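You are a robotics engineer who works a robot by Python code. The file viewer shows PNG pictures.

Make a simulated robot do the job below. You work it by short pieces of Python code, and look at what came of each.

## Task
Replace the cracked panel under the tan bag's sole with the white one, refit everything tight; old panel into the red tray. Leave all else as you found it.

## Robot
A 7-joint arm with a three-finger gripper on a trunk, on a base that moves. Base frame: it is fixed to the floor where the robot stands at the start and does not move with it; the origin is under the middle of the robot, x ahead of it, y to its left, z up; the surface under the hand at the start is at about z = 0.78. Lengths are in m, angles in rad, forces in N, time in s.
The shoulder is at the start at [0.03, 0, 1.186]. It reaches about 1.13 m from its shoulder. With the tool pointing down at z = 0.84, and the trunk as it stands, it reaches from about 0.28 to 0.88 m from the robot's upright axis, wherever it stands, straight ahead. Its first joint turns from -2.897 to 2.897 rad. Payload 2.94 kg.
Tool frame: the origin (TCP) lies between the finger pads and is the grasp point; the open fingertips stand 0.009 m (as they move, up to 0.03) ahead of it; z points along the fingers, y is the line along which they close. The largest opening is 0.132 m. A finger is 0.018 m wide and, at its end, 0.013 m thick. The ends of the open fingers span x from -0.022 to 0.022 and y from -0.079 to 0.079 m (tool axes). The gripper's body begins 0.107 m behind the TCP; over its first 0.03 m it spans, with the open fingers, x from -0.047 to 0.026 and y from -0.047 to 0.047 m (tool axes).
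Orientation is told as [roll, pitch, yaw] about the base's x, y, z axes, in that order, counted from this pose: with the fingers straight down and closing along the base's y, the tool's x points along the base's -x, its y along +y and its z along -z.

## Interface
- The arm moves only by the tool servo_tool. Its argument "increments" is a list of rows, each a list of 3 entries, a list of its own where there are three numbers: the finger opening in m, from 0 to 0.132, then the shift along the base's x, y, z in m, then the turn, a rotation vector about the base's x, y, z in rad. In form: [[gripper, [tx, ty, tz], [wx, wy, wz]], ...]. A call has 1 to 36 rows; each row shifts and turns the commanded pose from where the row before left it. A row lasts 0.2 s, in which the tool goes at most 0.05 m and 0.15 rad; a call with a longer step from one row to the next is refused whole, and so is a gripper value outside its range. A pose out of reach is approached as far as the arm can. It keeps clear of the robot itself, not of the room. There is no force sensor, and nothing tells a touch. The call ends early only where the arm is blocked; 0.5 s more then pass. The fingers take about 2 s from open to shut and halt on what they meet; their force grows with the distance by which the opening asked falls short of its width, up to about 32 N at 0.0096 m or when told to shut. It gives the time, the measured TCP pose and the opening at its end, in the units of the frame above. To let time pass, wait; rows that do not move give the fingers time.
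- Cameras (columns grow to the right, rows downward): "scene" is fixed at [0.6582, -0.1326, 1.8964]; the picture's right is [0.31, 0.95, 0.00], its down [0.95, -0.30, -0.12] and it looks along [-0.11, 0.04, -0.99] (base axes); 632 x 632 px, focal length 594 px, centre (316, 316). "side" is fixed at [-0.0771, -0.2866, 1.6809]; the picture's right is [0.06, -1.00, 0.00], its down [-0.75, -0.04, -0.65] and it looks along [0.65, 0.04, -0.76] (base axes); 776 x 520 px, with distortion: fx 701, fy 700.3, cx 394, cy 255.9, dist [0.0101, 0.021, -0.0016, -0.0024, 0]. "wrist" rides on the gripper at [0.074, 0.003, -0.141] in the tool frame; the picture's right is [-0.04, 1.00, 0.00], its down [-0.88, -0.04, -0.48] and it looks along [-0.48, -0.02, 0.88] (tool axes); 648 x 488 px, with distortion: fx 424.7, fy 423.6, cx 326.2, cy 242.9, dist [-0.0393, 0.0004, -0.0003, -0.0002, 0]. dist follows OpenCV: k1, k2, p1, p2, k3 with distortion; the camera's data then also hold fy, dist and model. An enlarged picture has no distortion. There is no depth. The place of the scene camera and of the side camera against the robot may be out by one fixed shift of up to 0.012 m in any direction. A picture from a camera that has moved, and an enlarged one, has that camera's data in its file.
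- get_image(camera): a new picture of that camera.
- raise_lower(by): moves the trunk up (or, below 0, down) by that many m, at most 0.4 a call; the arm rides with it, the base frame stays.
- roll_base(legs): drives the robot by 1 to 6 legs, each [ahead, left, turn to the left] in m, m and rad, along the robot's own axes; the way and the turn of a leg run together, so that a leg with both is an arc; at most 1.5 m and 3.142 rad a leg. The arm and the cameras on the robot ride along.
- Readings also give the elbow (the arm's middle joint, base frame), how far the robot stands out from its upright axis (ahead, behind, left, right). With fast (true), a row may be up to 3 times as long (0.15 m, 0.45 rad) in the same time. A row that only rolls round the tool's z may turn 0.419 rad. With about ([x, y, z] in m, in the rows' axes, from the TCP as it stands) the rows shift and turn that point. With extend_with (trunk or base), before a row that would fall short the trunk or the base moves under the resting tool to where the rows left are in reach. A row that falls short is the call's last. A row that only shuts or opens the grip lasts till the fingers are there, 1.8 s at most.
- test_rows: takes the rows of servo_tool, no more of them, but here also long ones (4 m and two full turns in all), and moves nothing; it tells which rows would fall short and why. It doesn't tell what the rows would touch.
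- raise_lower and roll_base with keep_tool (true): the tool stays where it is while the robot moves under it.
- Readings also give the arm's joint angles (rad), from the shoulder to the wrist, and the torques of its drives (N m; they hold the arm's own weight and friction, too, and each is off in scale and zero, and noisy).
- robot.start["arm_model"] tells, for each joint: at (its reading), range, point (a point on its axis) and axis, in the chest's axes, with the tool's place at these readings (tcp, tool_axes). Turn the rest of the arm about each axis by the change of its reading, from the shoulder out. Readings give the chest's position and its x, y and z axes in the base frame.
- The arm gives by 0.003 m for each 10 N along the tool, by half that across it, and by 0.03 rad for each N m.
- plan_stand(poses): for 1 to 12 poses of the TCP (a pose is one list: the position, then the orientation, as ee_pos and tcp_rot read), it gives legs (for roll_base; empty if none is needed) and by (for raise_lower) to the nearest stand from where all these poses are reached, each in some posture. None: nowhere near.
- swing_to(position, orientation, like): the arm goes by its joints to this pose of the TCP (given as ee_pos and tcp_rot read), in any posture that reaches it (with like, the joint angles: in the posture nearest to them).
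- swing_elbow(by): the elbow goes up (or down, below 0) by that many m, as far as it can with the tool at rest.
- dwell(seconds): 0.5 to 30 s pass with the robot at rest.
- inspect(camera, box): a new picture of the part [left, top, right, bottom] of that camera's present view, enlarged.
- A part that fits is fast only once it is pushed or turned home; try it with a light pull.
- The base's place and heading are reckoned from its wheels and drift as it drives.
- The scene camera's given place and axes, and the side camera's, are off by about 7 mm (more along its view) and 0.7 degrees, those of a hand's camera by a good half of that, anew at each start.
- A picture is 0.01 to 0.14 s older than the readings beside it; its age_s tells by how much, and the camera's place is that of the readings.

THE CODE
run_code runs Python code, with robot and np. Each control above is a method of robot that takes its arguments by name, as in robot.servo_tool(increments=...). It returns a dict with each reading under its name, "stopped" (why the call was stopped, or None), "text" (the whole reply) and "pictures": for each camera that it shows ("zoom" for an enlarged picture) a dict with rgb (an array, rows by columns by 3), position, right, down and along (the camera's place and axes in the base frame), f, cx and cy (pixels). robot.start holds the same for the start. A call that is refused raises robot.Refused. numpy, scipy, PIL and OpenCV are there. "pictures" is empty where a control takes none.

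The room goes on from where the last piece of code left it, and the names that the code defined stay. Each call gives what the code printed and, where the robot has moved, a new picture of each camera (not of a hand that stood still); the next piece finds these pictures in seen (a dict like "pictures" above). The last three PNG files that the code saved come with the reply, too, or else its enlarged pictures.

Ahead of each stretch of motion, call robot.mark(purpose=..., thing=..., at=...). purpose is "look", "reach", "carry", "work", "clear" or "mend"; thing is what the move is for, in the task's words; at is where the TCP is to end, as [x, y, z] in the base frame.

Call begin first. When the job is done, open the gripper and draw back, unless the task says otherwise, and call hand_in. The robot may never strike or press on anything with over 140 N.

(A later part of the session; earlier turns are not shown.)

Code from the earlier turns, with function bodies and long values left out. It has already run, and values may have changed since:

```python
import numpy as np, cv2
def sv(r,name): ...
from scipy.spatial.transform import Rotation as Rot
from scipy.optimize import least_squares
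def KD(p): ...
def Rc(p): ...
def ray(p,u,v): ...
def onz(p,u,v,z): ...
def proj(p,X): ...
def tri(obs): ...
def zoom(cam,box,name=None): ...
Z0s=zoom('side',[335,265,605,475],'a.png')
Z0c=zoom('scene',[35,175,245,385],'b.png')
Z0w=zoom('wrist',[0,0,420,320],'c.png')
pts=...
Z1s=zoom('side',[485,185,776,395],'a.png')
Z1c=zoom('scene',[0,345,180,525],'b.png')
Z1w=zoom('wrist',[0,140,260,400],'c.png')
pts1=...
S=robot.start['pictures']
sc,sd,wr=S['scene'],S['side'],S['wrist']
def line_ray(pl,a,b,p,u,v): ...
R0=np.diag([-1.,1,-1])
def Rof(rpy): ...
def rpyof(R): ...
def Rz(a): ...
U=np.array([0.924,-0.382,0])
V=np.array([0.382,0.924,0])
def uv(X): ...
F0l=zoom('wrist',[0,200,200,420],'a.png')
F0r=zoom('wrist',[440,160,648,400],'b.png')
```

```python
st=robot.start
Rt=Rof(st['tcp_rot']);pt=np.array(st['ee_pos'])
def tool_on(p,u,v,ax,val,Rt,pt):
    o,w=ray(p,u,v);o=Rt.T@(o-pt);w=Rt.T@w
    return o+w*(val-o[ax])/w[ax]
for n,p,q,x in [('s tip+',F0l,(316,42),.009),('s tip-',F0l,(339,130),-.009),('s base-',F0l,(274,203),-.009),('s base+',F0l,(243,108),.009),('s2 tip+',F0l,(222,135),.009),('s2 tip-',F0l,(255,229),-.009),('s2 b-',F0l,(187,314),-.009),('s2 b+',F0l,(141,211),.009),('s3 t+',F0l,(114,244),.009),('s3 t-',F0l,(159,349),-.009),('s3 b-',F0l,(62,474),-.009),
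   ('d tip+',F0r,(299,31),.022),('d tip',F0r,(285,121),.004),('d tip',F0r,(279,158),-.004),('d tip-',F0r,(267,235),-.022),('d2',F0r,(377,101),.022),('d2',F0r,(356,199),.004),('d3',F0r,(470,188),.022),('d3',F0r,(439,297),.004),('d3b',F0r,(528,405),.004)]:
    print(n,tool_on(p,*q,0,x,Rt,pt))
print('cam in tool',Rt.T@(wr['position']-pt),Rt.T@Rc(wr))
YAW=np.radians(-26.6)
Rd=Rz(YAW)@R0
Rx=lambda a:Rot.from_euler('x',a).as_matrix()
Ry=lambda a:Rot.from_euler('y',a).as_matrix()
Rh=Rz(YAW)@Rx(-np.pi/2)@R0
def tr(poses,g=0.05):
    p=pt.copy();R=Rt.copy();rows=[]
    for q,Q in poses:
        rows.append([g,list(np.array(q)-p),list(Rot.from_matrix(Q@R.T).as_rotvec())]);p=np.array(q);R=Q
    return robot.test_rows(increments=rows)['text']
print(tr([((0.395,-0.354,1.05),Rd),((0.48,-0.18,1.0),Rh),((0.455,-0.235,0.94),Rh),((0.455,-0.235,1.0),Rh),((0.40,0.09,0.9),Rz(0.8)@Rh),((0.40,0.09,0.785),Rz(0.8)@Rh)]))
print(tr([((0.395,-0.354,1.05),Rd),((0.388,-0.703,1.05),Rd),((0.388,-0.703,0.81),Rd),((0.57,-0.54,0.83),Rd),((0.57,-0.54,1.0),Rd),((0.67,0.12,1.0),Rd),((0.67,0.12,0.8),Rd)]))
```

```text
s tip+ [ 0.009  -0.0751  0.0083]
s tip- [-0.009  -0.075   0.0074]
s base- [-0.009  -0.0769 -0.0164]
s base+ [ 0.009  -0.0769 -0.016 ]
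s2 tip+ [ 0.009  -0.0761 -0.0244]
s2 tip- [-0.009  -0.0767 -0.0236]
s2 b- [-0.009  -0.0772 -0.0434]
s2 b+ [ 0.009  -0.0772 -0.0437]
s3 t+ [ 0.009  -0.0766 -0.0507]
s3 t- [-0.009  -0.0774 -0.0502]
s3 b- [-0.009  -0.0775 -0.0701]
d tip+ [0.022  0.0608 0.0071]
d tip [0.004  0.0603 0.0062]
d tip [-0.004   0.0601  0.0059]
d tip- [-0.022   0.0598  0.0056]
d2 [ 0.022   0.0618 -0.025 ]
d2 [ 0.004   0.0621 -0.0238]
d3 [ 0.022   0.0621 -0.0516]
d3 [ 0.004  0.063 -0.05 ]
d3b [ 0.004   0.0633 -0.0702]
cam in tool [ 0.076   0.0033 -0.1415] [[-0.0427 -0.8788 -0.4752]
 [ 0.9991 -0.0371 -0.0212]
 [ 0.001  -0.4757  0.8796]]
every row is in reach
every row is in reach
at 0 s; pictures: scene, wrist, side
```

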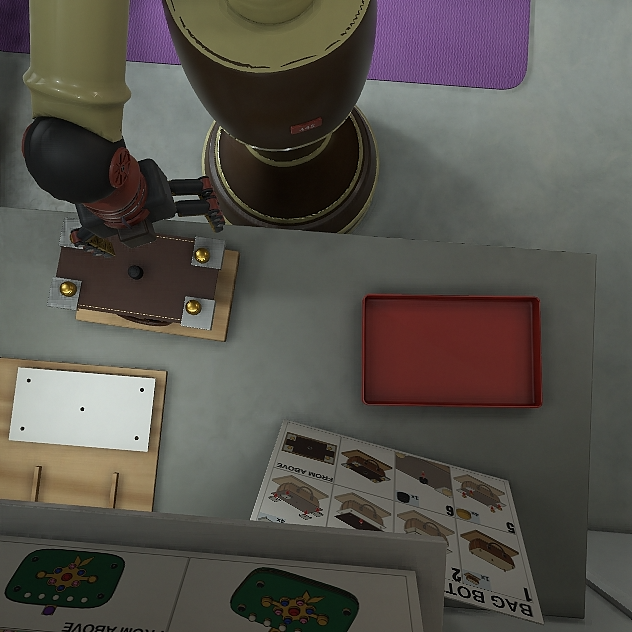

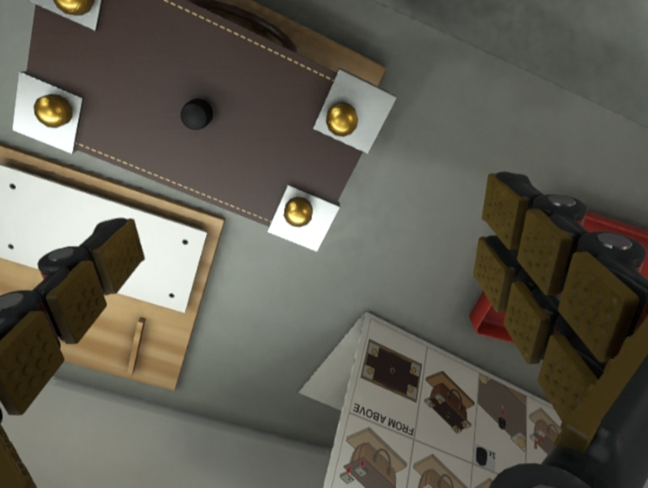

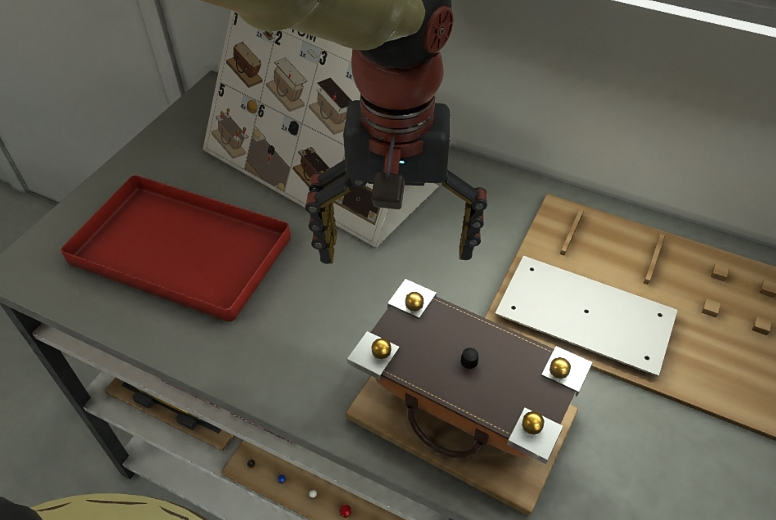

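```python
from scipy.spatial.transform import Slerp
LOG=[st]
CMD={'p':pt.copy(),'R':Rt.copy(),'g':0.132}
def send(path,**kw):
    # path: list of (p,R,g) per row
    out=None
    for i in range(0,len(path),36):
        rows=[];p=CMD['p'];R=CMD['R']
        for q,Q,g in path[i:i+36]:
            rows.append([float(np.clip(g,0,0.132)),[float(x) for x in q-p],[float(x) for x in Rot.from_matrix(Q@R.T).as_rotvec()]]);p=q;R=Q
        out=robot.servo_tool(increments=rows,**kw)
        CMD.update(p=np.array(p),R=R,g=path[i:i+36][-1][2]);LOG.append(out)
        if out['stopped']:
            print('STOPPED',out['stopped']);break
    e=np.array(out['ee_pos'])-CMD['p'];er=Rot.from_matrix(Rof(out['tcp_rot'])@CMD['R'].T).as_rotvec()
    print('#%d t=%.1f'%(len(LOG)-1,out['time']),'pos',np.array(out['ee_pos']),'err mm',np.round(e*1e3,1),'rot err',np.round(er,4),'w',out['gripper_width'],'tq',out['joint torques'])
    return out
def plan(wps,v=0.04,w=0.12,blend=0.03,start=None):
    # wps: list of (p,R,g) ; smooth path with rounded corners and eased ends
    s0=start or (CMD['p'],CMD['R'],CMD['g'])
    P=[np.array(s0[0],float)];Rs=[s0[1]];G=[s0[2]]
    for q,Q,g in wps:
        P.append(np.array(q,float));Rs.append(Rs[-1] if Q is None else Q);G.append(G[-1] if g is None else g)
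    L=[max(np.linalg.norm(P[i+1]-P[i])/v,Rot.from_matrix(Rs[i+1]@Rs[i].T).magnitude()/w,1e-3) for i in range(len(wps))]
    T=np.r_[0,np.cumsum(L)];sl=Slerp(T,Rot.from_matrix(Rs));P=np.array(P)
    n=int(np.ceil(T[-1]+1.0));tot=T[-1]
    sp=np.ones(n)
    if n>=3: sp[0]=sp[-1]=0.5
    s=np.cumsum(sp)/sp.sum()*tot
    pos=lambda t:np.array([np.interp(t,T,P[:,k]) for k in range(3)])
    path=[]
    for t in s:
        t=min(t,tot);h=min(blend/v,t,tot-t)
        q=np.mean([pos(x) for x in np.linspace(t-h,t+h,9)],0)
        path.append((q,sl(t).as_matrix(),float(np.interp(t,T,G))))
    return path
def go(wps,**k): return send(plan(wps,**k))
def grip(g,n=1): return send([(CMD['p'],CMD['R'],g)]*n)
def mark(purpose,thing,at): robot.mark(purpose=purpose,thing=thing,at=[float(x) for x in at])
mark('reach','black stud',[0.395,-0.354,0.97])
r=go([((0.395,-0.354,1.06),Rd,0.05)],v=0.025,w=0.08)
print(r['text'])
```

```text
#1 t=2.6 pos [ 0.3927 -0.3542  1.0618] err mm [-2.3 -0.2  1.8] rot err [ 0.0031  0.0018 -0.0007] w 0.0503 tq [-0.32, -19.12, -20.12, -11.1, 0.06, 0.17, -0.25]
time: 2.6
ee_pos: [0.3927, -0.3542, 1.0618]
tcp_rot: [0.002, 0.003, -0.465]
gripper_width: 0.0503
joint angles: [0.775, 0.103, 0.424, 1.785, 0.002, 0.829, -0.311]
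joint torques: [-0.32, -19.12, -20.12, -11.1, 0.06, 0.17, -0.25]
elbow: [0.1522, -0.119, 1.5819]
joints allow a turn about the tool's z of: [3.316, -2.618]
trunk travel left (down, up): [-0.25, 0.29]
robot x, y, heading: [-0.0017, 0.0019, -0.004]
stands out: [0.46, 0.27, 0.27, 0.42]
chest position: [0.0039, -0.0023, 1.1858]
chest axes: [[1.0, 0.0, -0.0029], [0.0, 1.0, 0.0015], [0.0029, -0.0015, 1.0]]
at 3 s; pictures: scene, wrist, side
```

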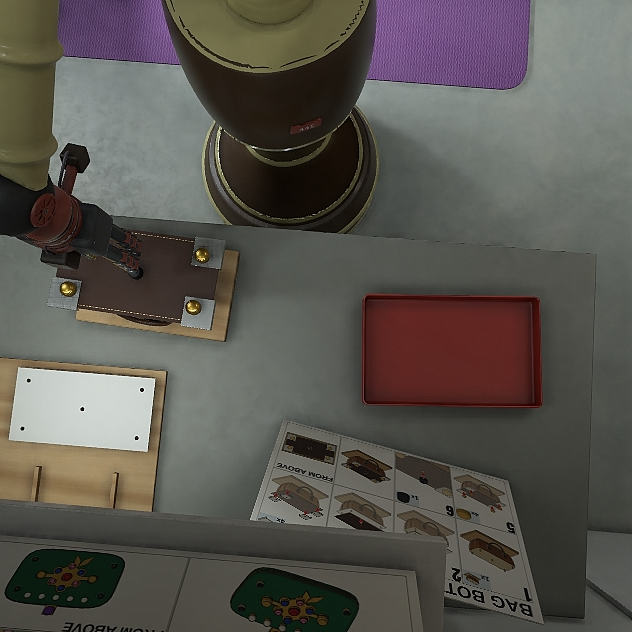

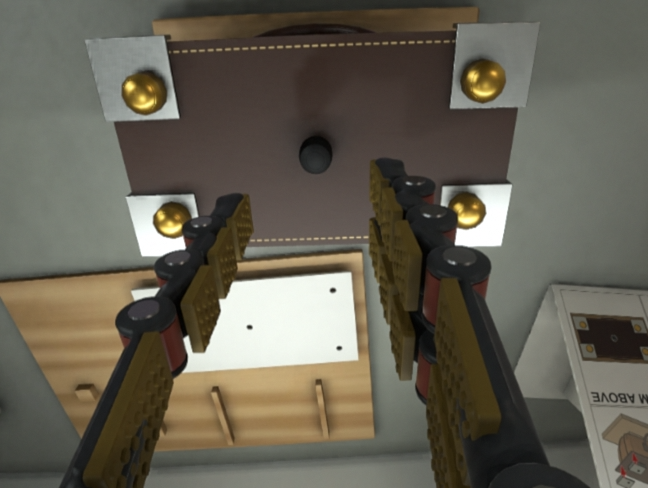

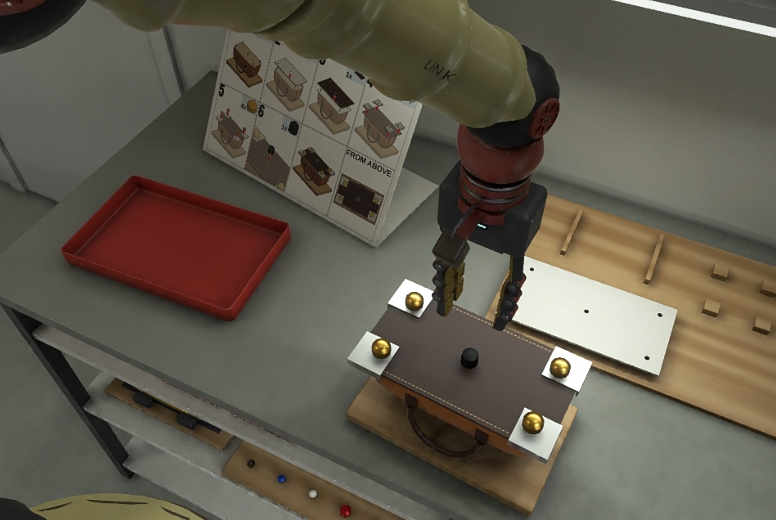

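```python
def camtool(r):
    w=r['pictures']['wrist'];R=Rof(r['tcp_rot']);p=np.array(r['ee_pos'])
    return R.T@(w['position']-p),Rot.from_matrix(R.T@Rc(w)).as_rotvec()
print(camtool(LOG[0]),camtool(LOG[1]))
print({a:b for a,b in LOG[1]['pictures']['wrist'].items() if a!='rgb'})
zoom('side',[310,60,430,160],'a.png')
W1a=zoom('wrist',[70,10,330,270],'b.png')
W1b=zoom('wrist',[290,10,550,270],'c.png')
```

```text
Traceback (most recent call last):
  File "code12", line 5, in <module>
    print(camtool(LOG[0]),camtool(LOG[1]))
                          ~~~~~~~^^^^^^^^
  File "code12", line 3, in camtool
    w=r['pictures']['wrist'];R=Rof(r['tcp_rot']);p=np.array(r['ee_pos'])
      ~~~~~~~~~~~~~^^^^^^^^^
KeyError: 'wrist'
at 3 s; pictures: none, as the robot has not moved
```

```python
print(LOG[1]['pictures'].keys(), seen.keys())
g=robot.get_image(camera='wrist');print(g.keys(),g['text'])
LOG[1]['pictures']=dict(seen)
print(camtool(LOG[0]),camtool(LOG[1]))
print({a:b for a,b in LOG[1]['pictures']['wrist'].items() if a!='rgb'})
print({a:b for a,b in g['pictures']['wrist'].items() if a!='rgb'})
zoom('side',[310,60,430,160],'a.png')
W1a=zoom('wrist',[70,10,330,270],'b.png')
W1b=zoom('wrist',[290,10,550,270],'c.png')
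```

```text
dict_keys([]) dict_keys(['scene', 'wrist', 'side'])
dict_keys(['stopped', 'text', 'taken', 'pictures']) taken
(array([ 0.076 ,  0.0033, -0.1415]), array([-0.3817, -0.3999,  1.577 ])) (array([ 0.0744,  0.0039, -0.1418]), array([-0.382 , -0.3998,  1.5776]))
{'position': array([ 0.3282, -0.3178,  1.2038]), 'right': array([0.4867, 0.8736, 0.0013]), 'down': array([ 0.7693, -0.4293,  0.473 ]), 'along': array([ 0.4138, -0.2293, -0.881 ]), 'f': 424.7, 'cx': 326.2, 'cy': 242.9, 'fy': 423.6, 'dist': array([-0.0393,  0.0004, -0.0003, -0.0002,  0.    ]), 'model': 'radial', 'age_s': 0.028}
{'position': array([ 0.3282, -0.3178,  1.2038]), 'right': array([0.4867, 0.8736, 0.0013]), 'down': array([ 0.7693, -0.4293,  0.473 ]), 'along': array([ 0.4138, -0.2293, -0.881 ]), 'f': 424.7, 'cx': 326.2, 'cy': 242.9, 'fy': 423.6, 'dist': array([-0.0393,  0.0004, -0.0003, -0.0002,  0.    ]), 'model': 'radial', 'age_s': 0.028}
at 3 s; pictures: a.png, b.png, c.png
```

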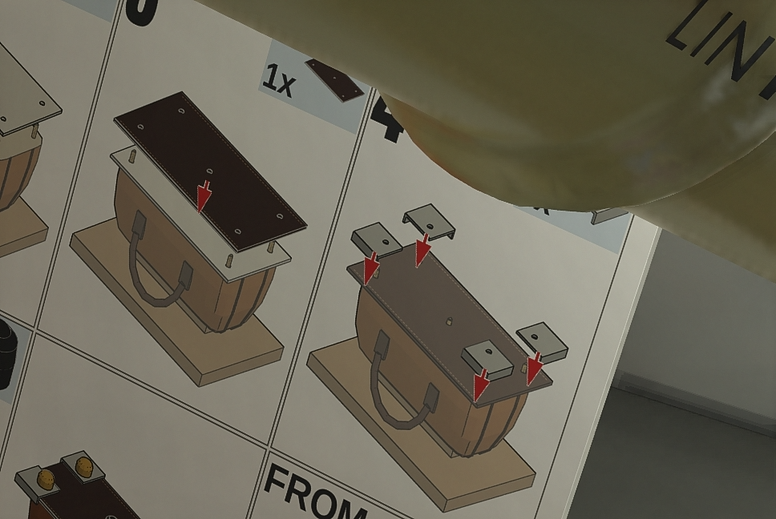

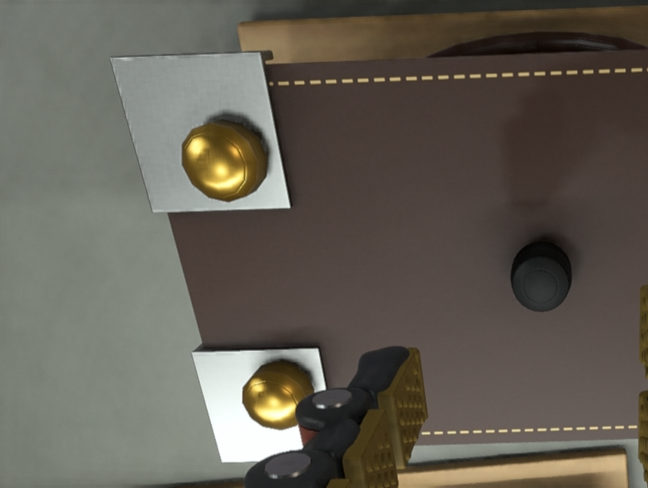

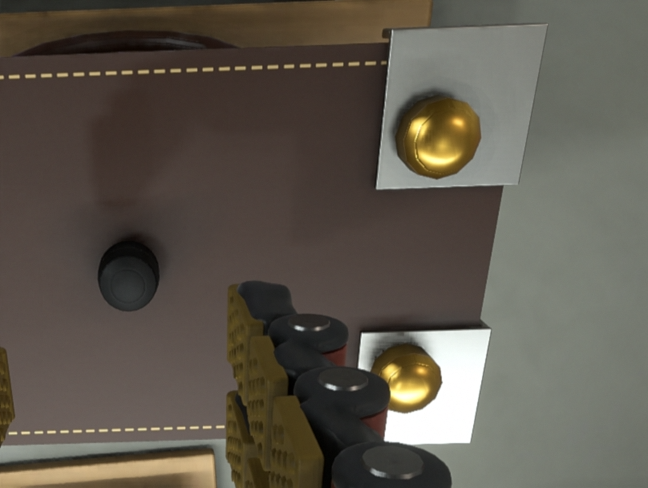

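```python
W1c=zoom('wrist',[120,230,400,450],'a.png')
W1f=zoom('wrist',[200,130,440,300],'b.png')
def refine(p,q,win=4):
    g=cv2.cvtColor(p['rgb'],cv2.COLOR_RGB2GRAY).astype(np.float32)
    c=np.array([[q]],np.float32)
    cv2.cornerSubPix(g,c,(win,win),(-1,-1),(3,40,0.01))
    c=c[0,0].astype(float)
    return c if np.linalg.norm(c-q)<2.5 else np.array(q,float)
def blob(p,q,rad=12):
    g=cv2.cvtColor(p['rgb'],cv2.COLOR_RGB2GRAY).astype(float)
    x0,y0=int(q[0]-rad),int(q[1]-rad);s=g[y0:y0+2*rad+1,x0:x0+2*rad+1]
    hi=np.percentile(s,80);lo=s.min();w=np.clip((hi-s)/(hi-lo)*2-0.5,0,1)
    yy,xx=np.mgrid[:s.shape[0],:s.shape[1]]
    return np.array([x0+(w*xx).sum()/w.sum(),y0+(w*yy).sum()/w.sum()])
print(W1a['f'],W1a['cx'],W1a['cy'])
```

```text
774.4 560.3 437.1
at 3 s; pictures: a.png, b.png
```

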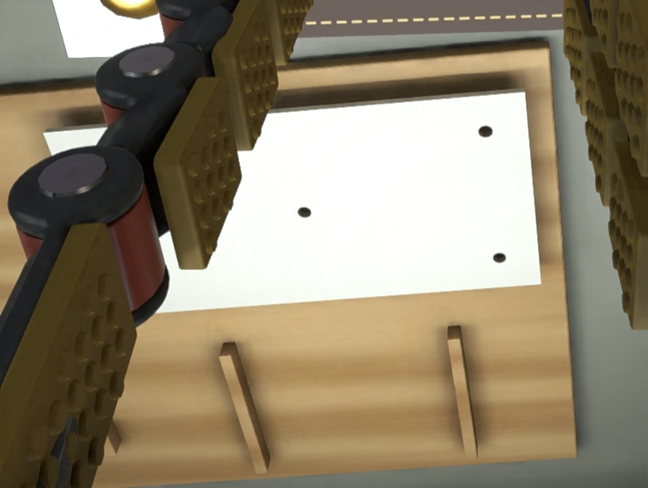

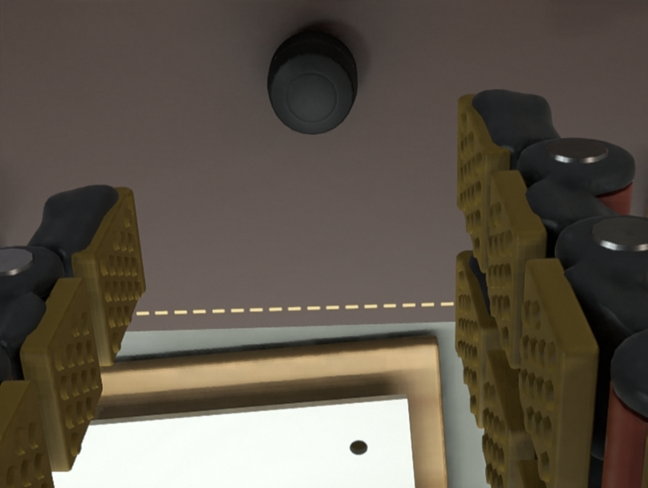

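```python
C0=np.array([0.074,0.003,-0.141]); RC0=Rot.from_rotvec([-0.3818,-0.3999,1.5773]).as_matrix()
def toolpose(p):
    R=Rc(p)@RC0.T; return np.array(p['position'])-R@C0,R
OBS=[]  # (landmark, pic, cam, view, uv, sigma)
def add(name,p,cam,view,q,mode='corner',sig=1.0):
    if mode=='corner': q=refine(p,q)
    elif mode=='blob': q=blob(p,q)
    OBS.append((name,{k:v for k,v in p.items() if k!='rgb'},cam,view,np.array(q,float)+0.5,sig))
for k,v in pts.items():
    for p,c,q in zip((Z0s,Z0c,Z0w),('side','scene','wrist'),v): add('P'+k,p,c,0,q)
for k,v in {'NR_II':[(524,352),None,(155,50)],'NR_oy':[(617,397),(73,213),None],'NR_OO':[(581,479),(88,127),None],'NR_ox':[(482,431),None,None]}.items():
    for p,c,q in zip((Z0s,Z0c,Z0w),('side','scene','wrist'),v):
        if q: add('P'+k,p,c,0,q)
for k,q in {'NR_OO':(110,57),'NR_ox':(261,53),'NR_II':(289,208),'NR_oy':(152,211),'FR_oy':(192,351),'FR_II':(318,348),'FR_OO':(221,462)}.items(): add('P'+k,W1a,'wrist',1,q)
for k,q in {'NL_OO':(548,24),'NL_ox':(391,30),'NL_II':(377,189),'NL_oy':(519,184),'FL_oy':(490,328),'FL_II':(359,331),'FL_OO':(471,442)}.items(): add('P'+k,W1b,'wrist',1,q)
for k,v in pts1.items():
    if k[0] in 'hc':
        for p,c,q in zip((Z1s,Z1c,Z1w),('side','scene','wrist'),v):
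            if q: add('W'+k,p,c,0,q,'blob' if k[0]=='h' else 'corner')
for k,q in {'h_NL':(485,131),'h_FL':(499,258),'h_C':(304,212),'c_NL':(524,93),'c_FL':(540,283),'c_NR':(44,132)}.items(): add('W'+k,W1c,'wrist',1,q,'blob' if k[0]=='h' else 'corner')
add('Xstud',Z0s,'side',0,(388,215),None,2);add('Xstud',Z0c,'scene',0,(297,291),None,2);add('Xstud',Z0w,'wrist',0,(303,184),None,2);add('Xstud',W1f,'wrist',1,(311.5,97),None,1)
# finger points: (pic, uv, x, side, opening, key of tip z)
FO=[(F0l,(316,43),.009,-1,.1318,'o'),(F0l,(339,130),-.009,-1,.1318,'o'),(F0r,(298,32),.022,1,.1318,'o'),(F0r,(285,121),.004,1,.1318,'o'),(F0r,(278,158),-.004,1,.1318,'o'),(F0r,(267,235),-.022,1,.1318,'o'),
    (W1f,(133,189),.009,-1,.0503,'a'),(W1f,(145,291),-.009,-1,.0503,'a'),(W1f,(458,97),.022,1,.0503,'a'),(W1f,(457,208),.004,1,.0503,'a'),(W1f,(456,253),-.004,1,.0503,'a'),(W1f,(455,349),-.022,1,.0503,'a')]
CAL={}
def camfix(p,cam,cal=None,dv=None):
    cal=cal or CAL
    q=dict(p);d=cal[cam]
    if cam=='wrist':
        t,R=toolpose(p)
        if dv is not None: t=t+dv[:3];R=Rot.from_rotvec(dv[3:]).as_matrix()@R
        pos=t+R@(C0+d[:3]);M=R@Rot.from_rotvec(d[3:]).as_matrix()@RC0
    else:
        pos=np.array(p['position'])+d[:3];M=Rot.from_rotvec(d[3:]).as_matrix()@Rc(p)
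    q.update(position=pos,right=M[:,0],down=M[:,1],along=M[:,2]);return q
def pj(p,X):
    M=np.array([p['right'],p['down'],p['along']]);c=(np.atleast_2d(X)-p['position'])@M.T
    if p.get('dist') is not None: return proj(p,X)
    return np.c_[p['cx']+p['f']*c[:,0]/c[:,2],p['cy']+p['f']*c[:,1]/c[:,2]]
def BA(verbose=True):
    global LM,TIP,DV
    names=sorted({o[0] for o in OBS});views=sorted({o[3] for o in OBS if o[2]=='wrist'});tk=sorted({f[5] for f in FO})
    groups=sorted({n[0] for n in names if n[0]!='X'})
    X0=[]
    for n in names:
        ob=[(o[1],*o[4]) for o in OBS if o[0]==n]
        X0.append(LM[n] if 'LM' in globals() and n in LM else tri(ob)[0])
    X0=np.array(X0)
    x0=np.r_[np.zeros(18),np.zeros(6*len(views)),[0.02]*len(tk),0,[np.mean([X[2] for n,X in zip(names,X0) if n[0]==g]) for g in groups],X0.ravel()]
    def un(x):
        cal={'wrist':x[:6],'scene':x[6:12],'side':x[12:18]};i=18
        dv={v:x[i+6*j:i+6*j+6] for j,v in enumerate(views)};i+=6*len(views)
        tz=dict(zip(tk,x[i:i+len(tk)]));i+=len(tk);ch=x[i];i+=1
        gz=dict(zip(groups,x[i:i+len(groups)]));i+=len(groups)
        return cal,dv,tz,ch,gz,dict(zip(names,x[i:].reshape(-1,3)))
    def res(x,show=False):
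        cal,dv,tz,ch,gz,L=un(x);r=[];cache={}
        for n,p,c,v,q,s in OBS:
            key=(c,v,p['f'],p['cx'],p['cy'])
            if key not in cache: cache[key]=camfix(p,c,cal,dv.get(v) if c=='wrist' else None)
            e=(pj(cache[key],L[n])[0]-q);r+=list(e/s)
            if show and np.linalg.norm(e)>2*s: print('  res',n,c,v,np.round(e,1))
        Mw=Rot.from_rotvec(cal['wrist'][3:]).as_matrix()@RC0
        for p,q,fx,sg,w,k in FO:
            c=Mw.T@(np.array([fx-np.sign(fx)*0*ch,sg*(w/2+ch),tz[k]])-C0-cal['wrist'][:3])
            e=np.array([p['cx']+p['f']*c[0]/c[2],p['cy']+p['f']*c[1]/c[2]])-np.array(q)-0.5;r+=list(e/3)
            if show: print('  finger',k,fx,np.round(e,1))
        r+=[(tz['o']-0.0085)/0.001,ch/0.001]
        r+=list(cal['wrist']/np.r_[[.005]*3,[.007]*3])+list(cal['scene']/np.r_[[.012]*3,[.012]*3])+list(cal['side']/np.r_[[.012]*3,[.012]*3])
        for v in views: r+=list(dv[v]/np.r_[[.0006]*3,[.0015]*3])
        for n in names:
            if n[0]!='X': r.append((L[n][2]-gz[n[0]])/0.0003)
        return np.array(r)
    s=least_squares(res,x0,loss='soft_l1',x_scale=0.001,max_nfev=40)
    cal,DV,TIP,ch,gz,LM=un(s.x);CAL.update(cal)
    cov=np.linalg.inv(s.jac.T@s.jac);sd_=np.sqrt(np.diag(cov))
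    if verbose:
        res(s.x,True);print(cal,'\nsd',sd_[:6],'\n',DV,TIP,ch,gz,un(sd_)[4],un(sd_)[2])
BA()
for n in LM: print(n,LM[n])
d=lambda a,b:np.linalg.norm(LM[a]-LM[b])
print('panel',d('Wc_NL','Wc_FL'),d('Wc_NR','Wc_FR'),d('Wc_NL','Wc_NR'),d('Wc_FL','Wc_FR'),'holes',d('Wh_NL','Wh_FL'),d('Wh_NL','Wh_NR'))
print('plates',d('PNL_OO','PFL_OO'),d('PNL_OO','PNR_OO'),d('PNL_OO','PNL_ox'),d('PNL_OO','PNL_oy'))
```

```text
finger o 0.009 [-0.8 -0.3]
  finger o -0.009 [0.8 0.2]
  finger o 0.022 [-0.3 -0.1]
  finger o 0.004 [-1.1  0.4]
  finger o -0.004 [0.2 0.2]
  finger o -0.022 [-0.6 -0.1]
  finger a 0.009 [-0.5 -0.3]
  finger a -0.009 [ 1.1 -0.1]
  finger a 0.022 [ 0.6 -0.3]
  finger a 0.004 [ 0.1 -0.6]
  finger a -0.004 [0.5 0.2]
  finger a -0.022 [0.2 0.8]
{'wrist': array([ 0.0011,  0.0067,  0.0039,  0.0001, -0.002 , -0.0066]), 'scene': array([-0.0054,  0.0027, -0.0088, -0.004 , -0.0125, -0.0097]), 'side': array([-0.0078, -0.0007, -0.0054, -0.0004, -0.0012, -0.0013])} 
sd [0.0007 0.0006 0.0014 0.0027 0.003  0.0032] 
 {0: array([ 0.0002, -0.0001,  0.0004, -0.0003, -0.0004, -0.0001]), 1: array([-0.0002,  0.0001, -0.0003,  0.0002,  0.0002,  0.0003])} {'a': np.float64(0.02948445138042983), 'o': np.float64(0.008291040777727972)} 0.000275116505228691 {'P': np.float64(0.9238769905579252), 'W': np.float64(0.8037865723183196)} {'P': np.float64(0.0035375768912980295), 'W': np.float64(0.0048028073766614955)} {'a': np.float64(0.0012660358602701917), 'o': np.float64(0.0010184974982833928)}
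PFL_II [ 0.4599 -0.2907  0.9238]
PFL_OO [ 0.5257 -0.2693  0.9238]
PFL_ox [ 0.5038 -0.3122  0.9238]
PFL_oy [ 0.4821 -0.2474  0.9239]
PFR_II [ 0.3825 -0.4448  0.9239]
PFR_OO [ 0.4037 -0.5099  0.9239]
PFR_ox [ 0.4257 -0.4666  0.9239]
PFR_oy [ 0.3606 -0.4879  0.9239]
PNL_II [ 0.4133 -0.2669  0.9239]
PNL_OO [ 0.3919 -0.2016  0.9239]
PNL_ox [ 0.3699 -0.2451  0.9239]
PNL_oy [ 0.4352 -0.2238  0.924 ]
PNR_II [ 0.3357 -0.4212  0.9239]
PNR_OO [ 0.2705 -0.4427  0.9239]
PNR_ox [ 0.2927 -0.3991  0.9238]
PNR_oy [ 0.3136 -0.4641  0.9239]
Wc_FL [ 0.6833 -0.4583  0.8038]
Wc_FR [ 0.5847 -0.6891  0.8038]
Wc_NL [ 0.5631 -0.407   0.8038]
Wc_NR [ 0.4647 -0.6377  0.8038]
Wh_C [ 0.574  -0.5481  0.8038]
Wh_FL [ 0.6543 -0.47    0.8038]
Wh_FR [ 0.5733 -0.6601  0.8038]
Wh_NL [ 0.5747 -0.4361  0.8038]
Wh_NR [ 0.4938 -0.6262  0.8038]
Xstud [ 0.398  -0.3557  0.9399]
panel 0.13075098338642402 0.13047092475335786 0.2507859826679058 0.2509289910002877 holes 0.08652883377921738 0.20661238450609898
plates 0.14993511808045087 0.26993322981702267 0.048696431752756036 0.0486579350355347
at 3 s; pictures: none, as the robot has not moved
```

```python
def snap():
    r=LOG[-1];r['pictures']={c:robot.get_image(camera=c)['pictures'][c] for c in ('wrist',)}
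    t,R=toolpose(r['pictures']['wrist']);r['tp']=(t,R);r['cmd']=dict(CMD)
    print('  view',len(LOG)-1,'tool',t,'-cmd mm',np.round((t-CMD['p'])*1e3,1),'rot',np.round(Rot.from_matrix(R@CMD['R'].T).as_rotvec(),4))
    return r['pictures']['wrist']
OFF=np.array([-0.002,0.0004,0.0016])
e=LM['PFL_OO']+LM['PNL_OO']-LM['PFR_OO']-LM['PNR_OO'];YAW=np.arctan2(e[1],e[0])-np.pi/2;print(np.degrees(YAW))
Rd=Rz(YAW)@R0
r=go([(np.array([0.398,-0.3557,0.985])-OFF,Rd,0.04)],v=0.025)
w2=snap()
W2a=zoom('wrist',[0,0,324,300],'a.png')
W2b=zoom('wrist',[324,0,648,300],'b.png')
W2f=zoom('wrist',[220,130,420,280],'c.png')
```

```text
-26.809634014961915
#2 t=4.9 pos [ 0.3983 -0.3569  0.9849] err mm [-1.7 -0.8  1.5] rot err [0.0009 0.0018 0.0029] w 0.04 tq [-0.45, -20.31, -19.92, -10.31, 0.04, 0.08, -0.28]
  view 2 tool [ 0.398  -0.3573  0.9854] -cmd mm [-2.  -1.2  2. ] rot [ 0.0012  0.003  -0.0001]
at 5 s; pictures: scene, wrist, side, a.png, b.png, c.png
```

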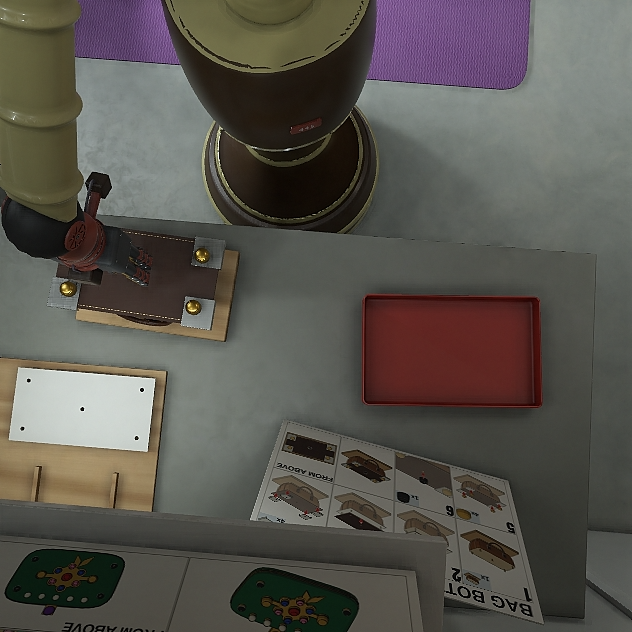

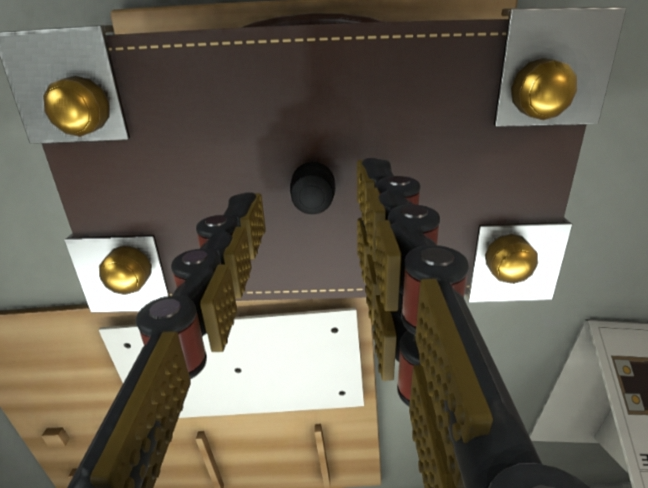

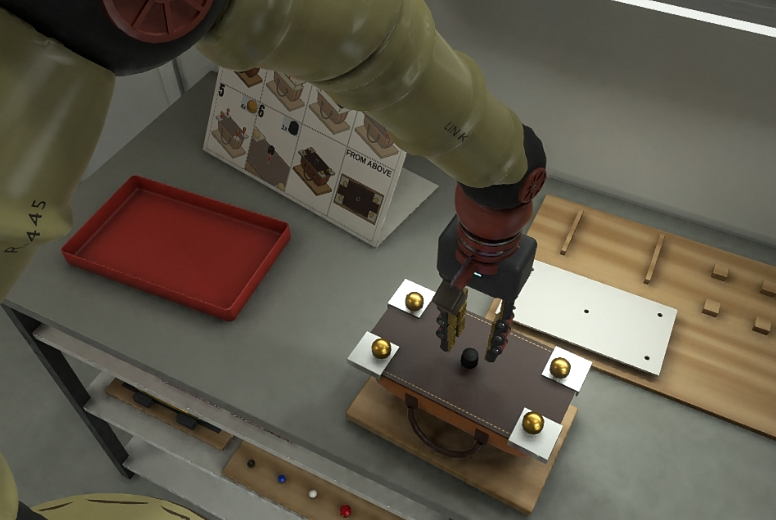

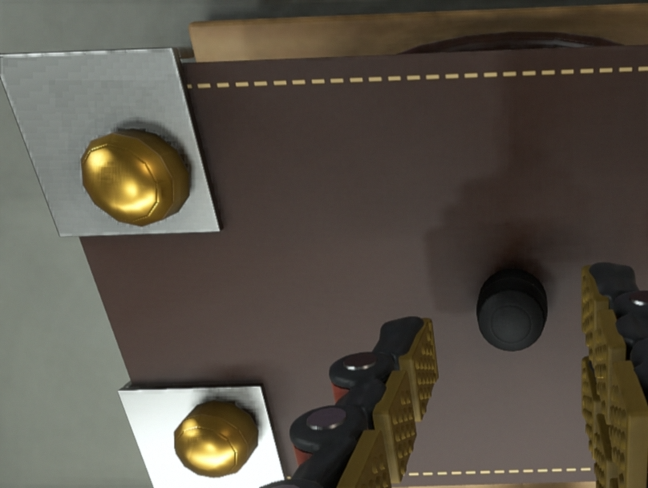

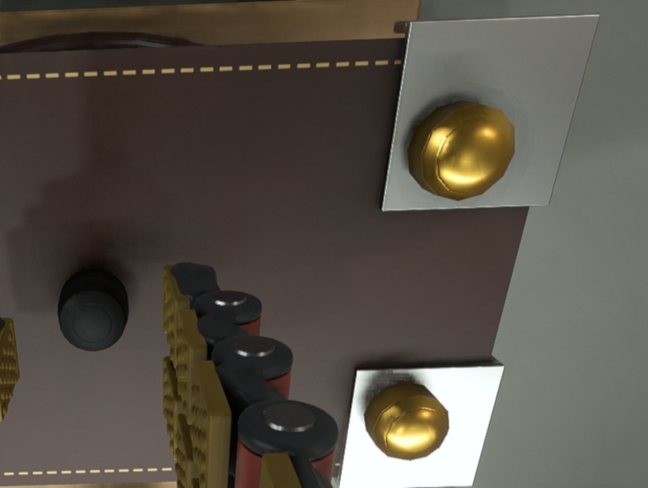

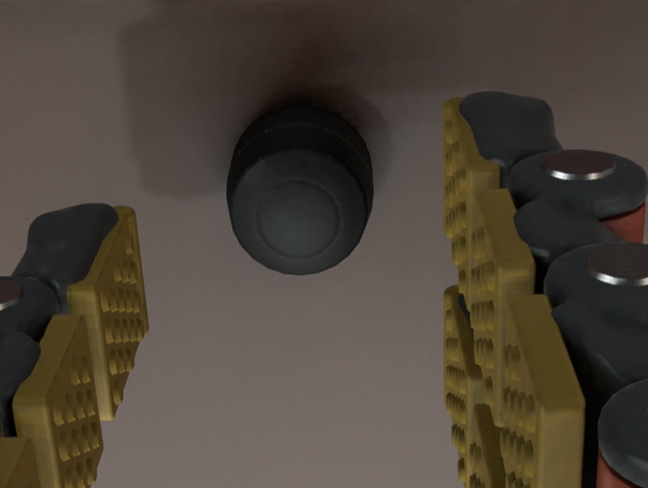

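```python
W2c=zoom('wrist',[80,270,400,440])
def auto(names,p,view,cam='wrist',mode='corner'):
    q=camfix(p,cam);im=p['rgb'].copy()
    for n in names:
        u=pj(q,LM[n])[0]-0.5
        if mode=='corner':
            u=refine(p,u);u=refine(p,u)
        add(n,p,cam,view,u,mode)
for k,q in {'NR_ox':(175,48),'NR_II':(219,231),'NR_oy':(60,235),'FR_oy':(118,390),'FR_II':(260,386)}.items(): add('P'+k,W2a,'wrist',2,q)
for k,q in {'NL_OO':(599,16),'NL_ox':(410,22),'NL_II':(383,210),'NL_oy':(548,205),'FL_oy':(504,365),'FL_II':(357,369)}.items(): add('P'+k,W2b,'wrist',2,q)
auto(['Wh_C','Wh_NL','Wh_FL','Wh_NR'],W2c,2,mode='blob');auto(['Wc_FL','Wc_NR','PFR_OO'],W2c,2)
add('Xstud',W2f,'wrist',2,(297.5,219),None,1.5)
FO+=[(W2f,(134,208),.009,-1,.04,'b'),(W2f,(149,329),-.009,-1,.04,'b'),(W2f,(444,100),.022,1,.04,'b'),(W2f,(444,231),.004,1,.04,'b'),(W2f,(444,287),-.004,1,.04,'b'),(W2f,(444,398),-.022,1,.04,'b')]
BA()
for n in LM: print(n,LM[n])
print('panel',d('Wc_NL','Wc_FL'),d('Wc_NR','Wc_FR'),d('Wc_NL','Wc_NR'),d('Wc_FL','Wc_FR'),'holes',d('Wh_NL','Wh_FL'),d('Wh_NL','Wh_NR'))
print('plates',d('PNL_OO','PFL_OO'),d('PNL_OO','PNR_OO'),d('PNL_OO','PNL_ox'),d('PNL_OO','PNL_oy'))
S2=zoom('side',[430,300,520,380],'a.png')
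S2n=zoom('side',[345,325,425,385],'b.png')
```

```text
res Wc_FL wrist 2 [-2.6  0.4]
  res Wc_NR wrist 2 [-2.7 -0.2]
  res PFR_OO wrist 2 [-3.8  0.2]
  finger o 0.009 [-0.4  0.2]
  finger o -0.009 [1.2 0.6]
  finger o 0.022 [-0.8  0.2]
  finger o 0.004 [-1.5  0.6]
  finger o -0.004 [-0.1  0.3]
  finger o -0.022 [-0.8 -0. ]
  finger a 0.009 [-0.5 -0.1]
  finger a -0.009 [ 1.1 -0.1]
  finger a 0.022 [ 0.4 -0.1]
  finger a 0.004 [-0.  -0.6]
  finger a -0.004 [0.4 0.2]
  finger a -0.022 [0.2 0.5]
  finger b 0.009 [ 0.1 -1.5]
  finger b -0.009 [-0.5 -0.2]
  finger b 0.022 [ 0.  -0.9]
  finger b 0.004 [0.3 0.2]
  finger b -0.004 [ 0.4 -1. ]
  finger b -0.022 [0.7 3.4]
{'wrist': array([ 0.0013,  0.0069,  0.0037,  0.0008, -0.0023, -0.0058]), 'scene': array([-0.0064,  0.0029, -0.0092, -0.005 , -0.013 , -0.0107]), 'side': array([-0.0077,  0.0003, -0.0053, -0.0011, -0.0011, -0.0029])} 
sd [0.0006 0.0005 0.0013 0.0024 0.0026 0.0029] 
 {0: array([ 0.0002, -0.0003,  0.0004, -0.0004, -0.0001, -0.0005]), 1: array([-0.0004, -0.0002, -0.0002,  0.0003,  0.0003, -0.0002]), 2: array([ 0.0002,  0.0006, -0.0001, -0.0001, -0.0004,  0.0012])} {'a': np.float64(0.029618854219279896), 'b': np.float64(0.030454196888656464), 'o': np.float64(0.00829185257178454)} 0.00031946664478448516 {'P': np.float64(0.9245023356735672), 'W': np.float64(0.804388232377819)} {'P': np.float64(0.0021966012738252067), 'W': np.float64(0.00304525971763271)} {'a': np.float64(0.0012486139322104685), 'b': np.float64(0.0012579440239891232), 'o': np.float64(0.001017235790962219)}
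PFL_II [ 0.4596 -0.291   0.9245]
PFL_OO [ 0.5253 -0.2697  0.9245]
PFL_ox [ 0.5034 -0.3126  0.9244]
PFL_oy [ 0.4817 -0.2478  0.9245]
PFR_II [ 0.382  -0.445   0.9245]
PFR_OO [ 0.4032 -0.5099  0.9245]
PFR_ox [ 0.4251 -0.4668  0.9245]
PFR_oy [ 0.36   -0.4881  0.9245]
PNL_II [ 0.413  -0.2672  0.9245]
PNL_OO [ 0.3918 -0.2021  0.9245]
PNL_ox [ 0.3697 -0.2454  0.9245]
PNL_oy [ 0.4349 -0.2241  0.9246]
PNR_II [ 0.3352 -0.4213  0.9245]
PNR_OO [ 0.2701 -0.4428  0.9246]
PNR_ox [ 0.2922 -0.399   0.9244]
PNR_oy [ 0.313  -0.4643  0.9245]
Wc_FL [ 0.6827 -0.4588  0.8044]
Wc_FR [ 0.5838 -0.6896  0.8044]
Wc_NL [ 0.5625 -0.4076  0.8044]
Wc_NR [ 0.4642 -0.638   0.8044]
Wh_C [ 0.5732 -0.5487  0.8044]
Wh_FL [ 0.6536 -0.4707  0.8044]
Wh_FR [ 0.5725 -0.6606  0.8044]
Wh_NL [ 0.5741 -0.4366  0.8044]
Wh_NR [ 0.493  -0.6267  0.8044]
Xstud [ 0.3975 -0.356   0.9409]
panel 0.1306506304609215 0.13030978845965208 0.2505121885087326 0.2510292850235065 holes 0.08649750322468604 0.20660927938527424
plates 0.14967811305620665 0.26970115813559187 0.0486333716872275 0.04841183645460737
at 5 s; pictures: a.png, b.png
```

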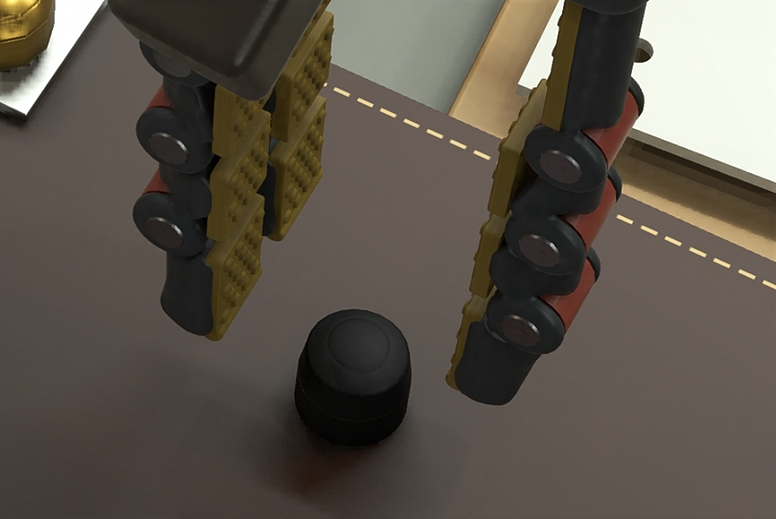

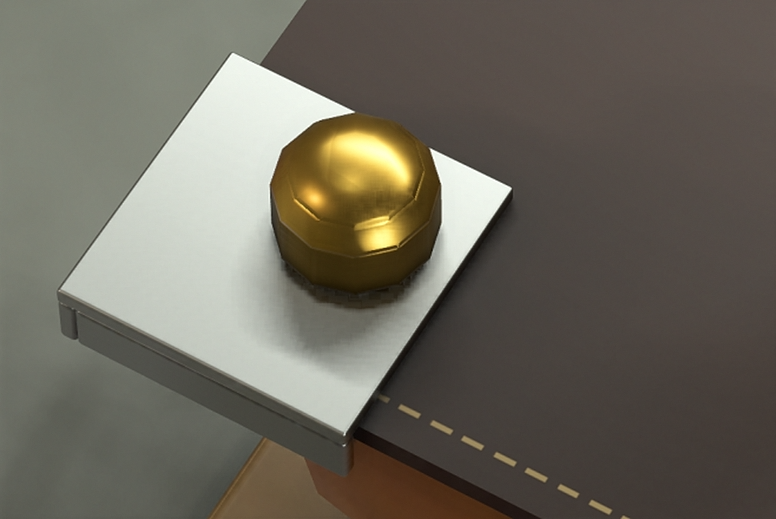

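```python
A_=Rz(YAW)@np.array([1.,0,0]);B_=Rz(YAW)@np.array([0,1.,0]);Zu=np.array([0,0,1.])
BC=(LM['PFL_OO']+LM['PNL_OO']+LM['PFR_OO']+LM['PNR_OO'])/4;BC[2]=0
def bag(a,b,z): return BC+a*A_+b*B_+z*Zu
def ab(X): return np.array([(X-BC)@A_,(X-BC)@B_,X[2]])
def hz(p,q,X):  # height on the vertical through X seen at pixel q
    o,w=ray(p,*q);t=((X-o)[:2]@w[:2])/(w[:2]@w[:2]);return (o+t*w)[2]
q=camfix(S2n,'side');X=onz(q,346,435,0.9245);print('lip',X,hz(q,(347,476),X),'plate',hz(q,(346,445),X))
X=onz(q,512,187,0.9245);print('plate th',hz(q,(513,198),X))
print(BC,ab(LM['Xstud']),[ab(LM['P'+k+'_II']) for k in ('NL','FL','NR','FR')])
OFF=np.array([-0.002,-0.0008,0.002])
STUD=np.array([0.3975,-0.356,0.9545])
r=go([(STUD-OFF,Rd,0.034)],v=0.015)
r=grip(0.008)
w3=snap();G3=zoom('wrist',[220,130,420,280],'a.png')
mark('work','black stud',STUD+[0,0,0.012])
r=go([(STUD-OFF+[0,0,0.012],None,None)],v=0.003)
w4=snap();G4=zoom('wrist',[220,130,420,280],'b.png')
zoom('side',[430,300,520,380],'c.png')
```

```text
lip [ 0.3696 -0.2453  0.9245] 0.9132561994692815 plate 0.9217798097939921
plate th 0.9215851179322766
[ 0.3976 -0.3561  0.    ] [-0.0002  0.0001  0.9409] [array([-0.0263,  0.0863,  0.9245]), array([0.026 , 0.0861, 0.9245]), array([-0.0263, -0.0863,  0.9245]), array([ 0.0261, -0.0864,  0.9245])]
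#3 t=6.7 pos [ 0.3972 -0.3563  0.9544] err mm [-2.3 -1.1  1.9] rot err [0.0036 0.0004 0.0019] w 0.0342 tq [-0.28, -20.41, -20.37, -10.04, 0.04, 0.03, -0.26]
#4 t=7.8 pos [ 0.3976 -0.3564  0.9546] err mm [-1.9 -1.2  2.1] rot err [0.0022 0.0022 0.0019] w 0.0213 tq [-1.91, -21.85, -19.97, -9.1, 0.19, 0.01, -0.15]
  view 4 tool [ 0.3976 -0.3562  0.9541] -cmd mm [-1.9 -1.   1.6] rot [ 0.0039 -0.002   0.0028]
#5 t=9.3 pos [ 0.3959 -0.3562  0.9671] err mm [-3.6 -1.   2.6] rot err [0.004  0.0013 0.0019] w 0.0213 tq [-0.27, -20.23, -20.4, -9.6, 0.06, 0.14, -0.25]
  view 5 tool [ 0.3979 -0.3568  0.9666] -cmd mm [-1.6 -1.6  2.1] rot [ 0.0037 -0.0006  0.0022]
at 9 s; pictures: scene, wrist, side, a.png, b.png, c.png
```

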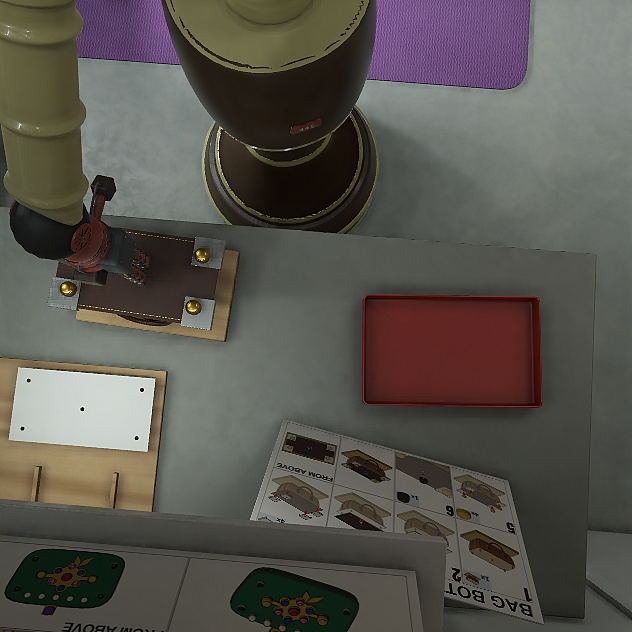

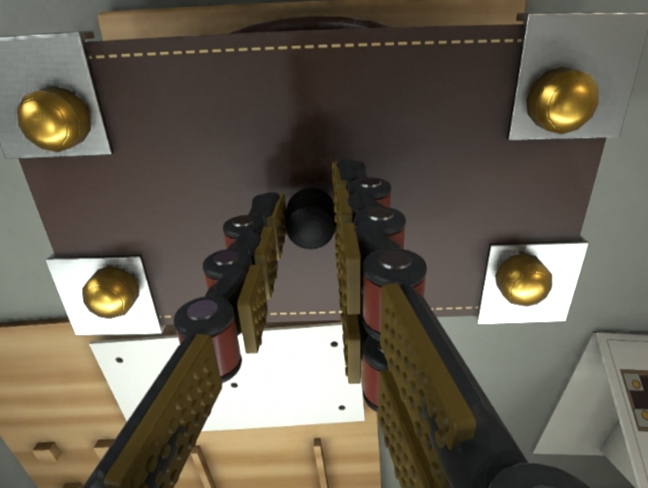

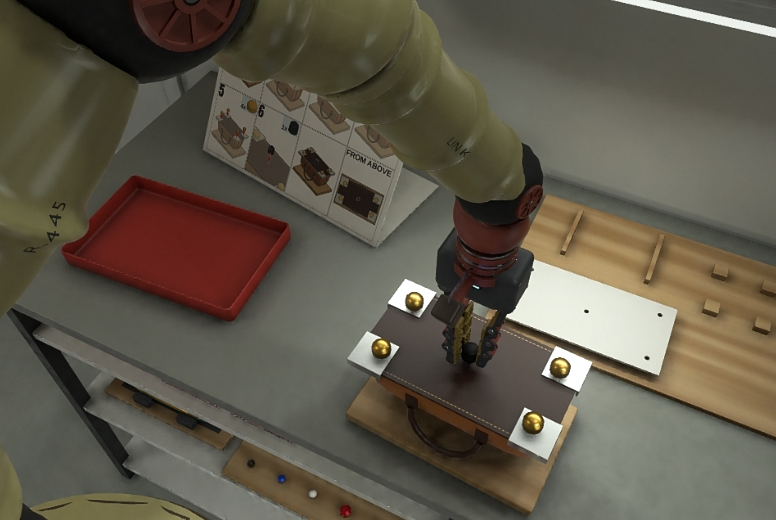

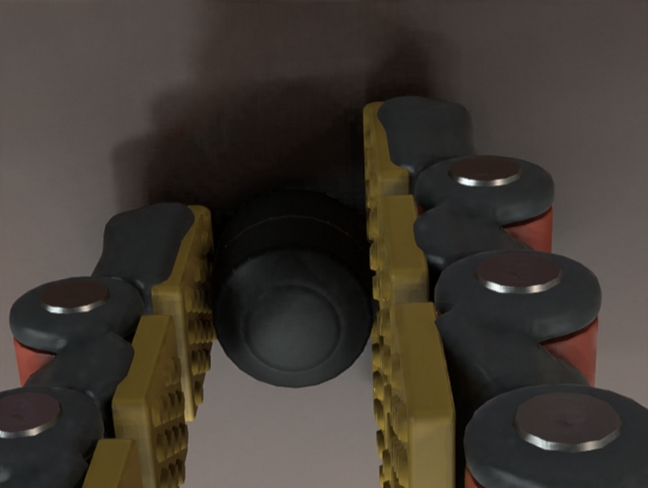

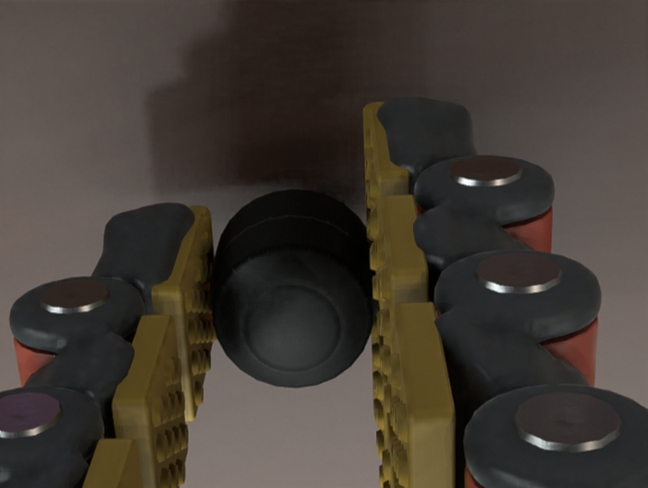

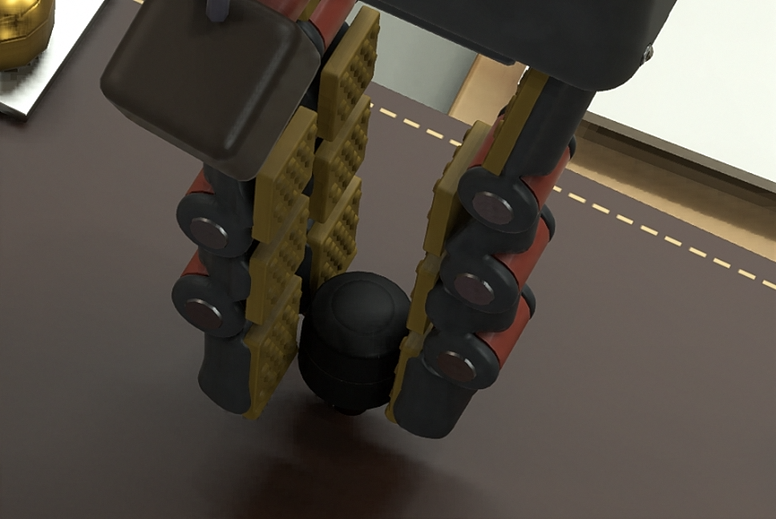

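```python
Ta=zoom('side',[340,200,450,260],'a.png')
Tb=zoom('scene',[250,390,330,470],'b.png')
Tc=zoom('wrist',[520,310,648,480],'c.png')
scf,sdf=camfix(sc,'scene'),camfix(sd,'side')
print('table edge',[line_ray(scf,(0.5,207.5),(596.5,254.5),sdf,*q) for q in [(0.5,300),(200.5,397),(400.5,495)]])
print('board NL',tri([(camfix(Z1c,'scene'),586.5,92.5),(camfix(Z1w,'wrist'),435.5,147.5),(camfix(W1c,'wrist'),550,44)]))
print('board FL',tri([(camfix(Z1s,'side'),182.5,22.5),(camfix(Z1w,'wrist'),342.5,463.5),(camfix(W1c,'wrist'),577,457)]))
print('rail',tri([(camfix(Z1s,'side'),222.5,162.5),(camfix(Z1c,'scene'),406.5,450.5),(camfix(W1c,'wrist'),455,329)]))
```

```text
table edge [array([0.5706, 0.3817, 0.7693]), array([0.4164, 0.0233, 0.7633]), array([ 0.2876, -0.276 ,  0.7579])]
board NL (array([ 0.5545, -0.3881,  0.7831]), [0.0007, 0.0012, 0.0011])
board FL (array([ 0.8546, -0.516 ,  0.7825]), [0.0009, 0.0013, 0.0016])
rail (array([ 0.7017, -0.5266,  0.7952]), [0.0025, 0.0004, 0.0024])
at 9 s; pictures: a.png, b.png, c.png
```

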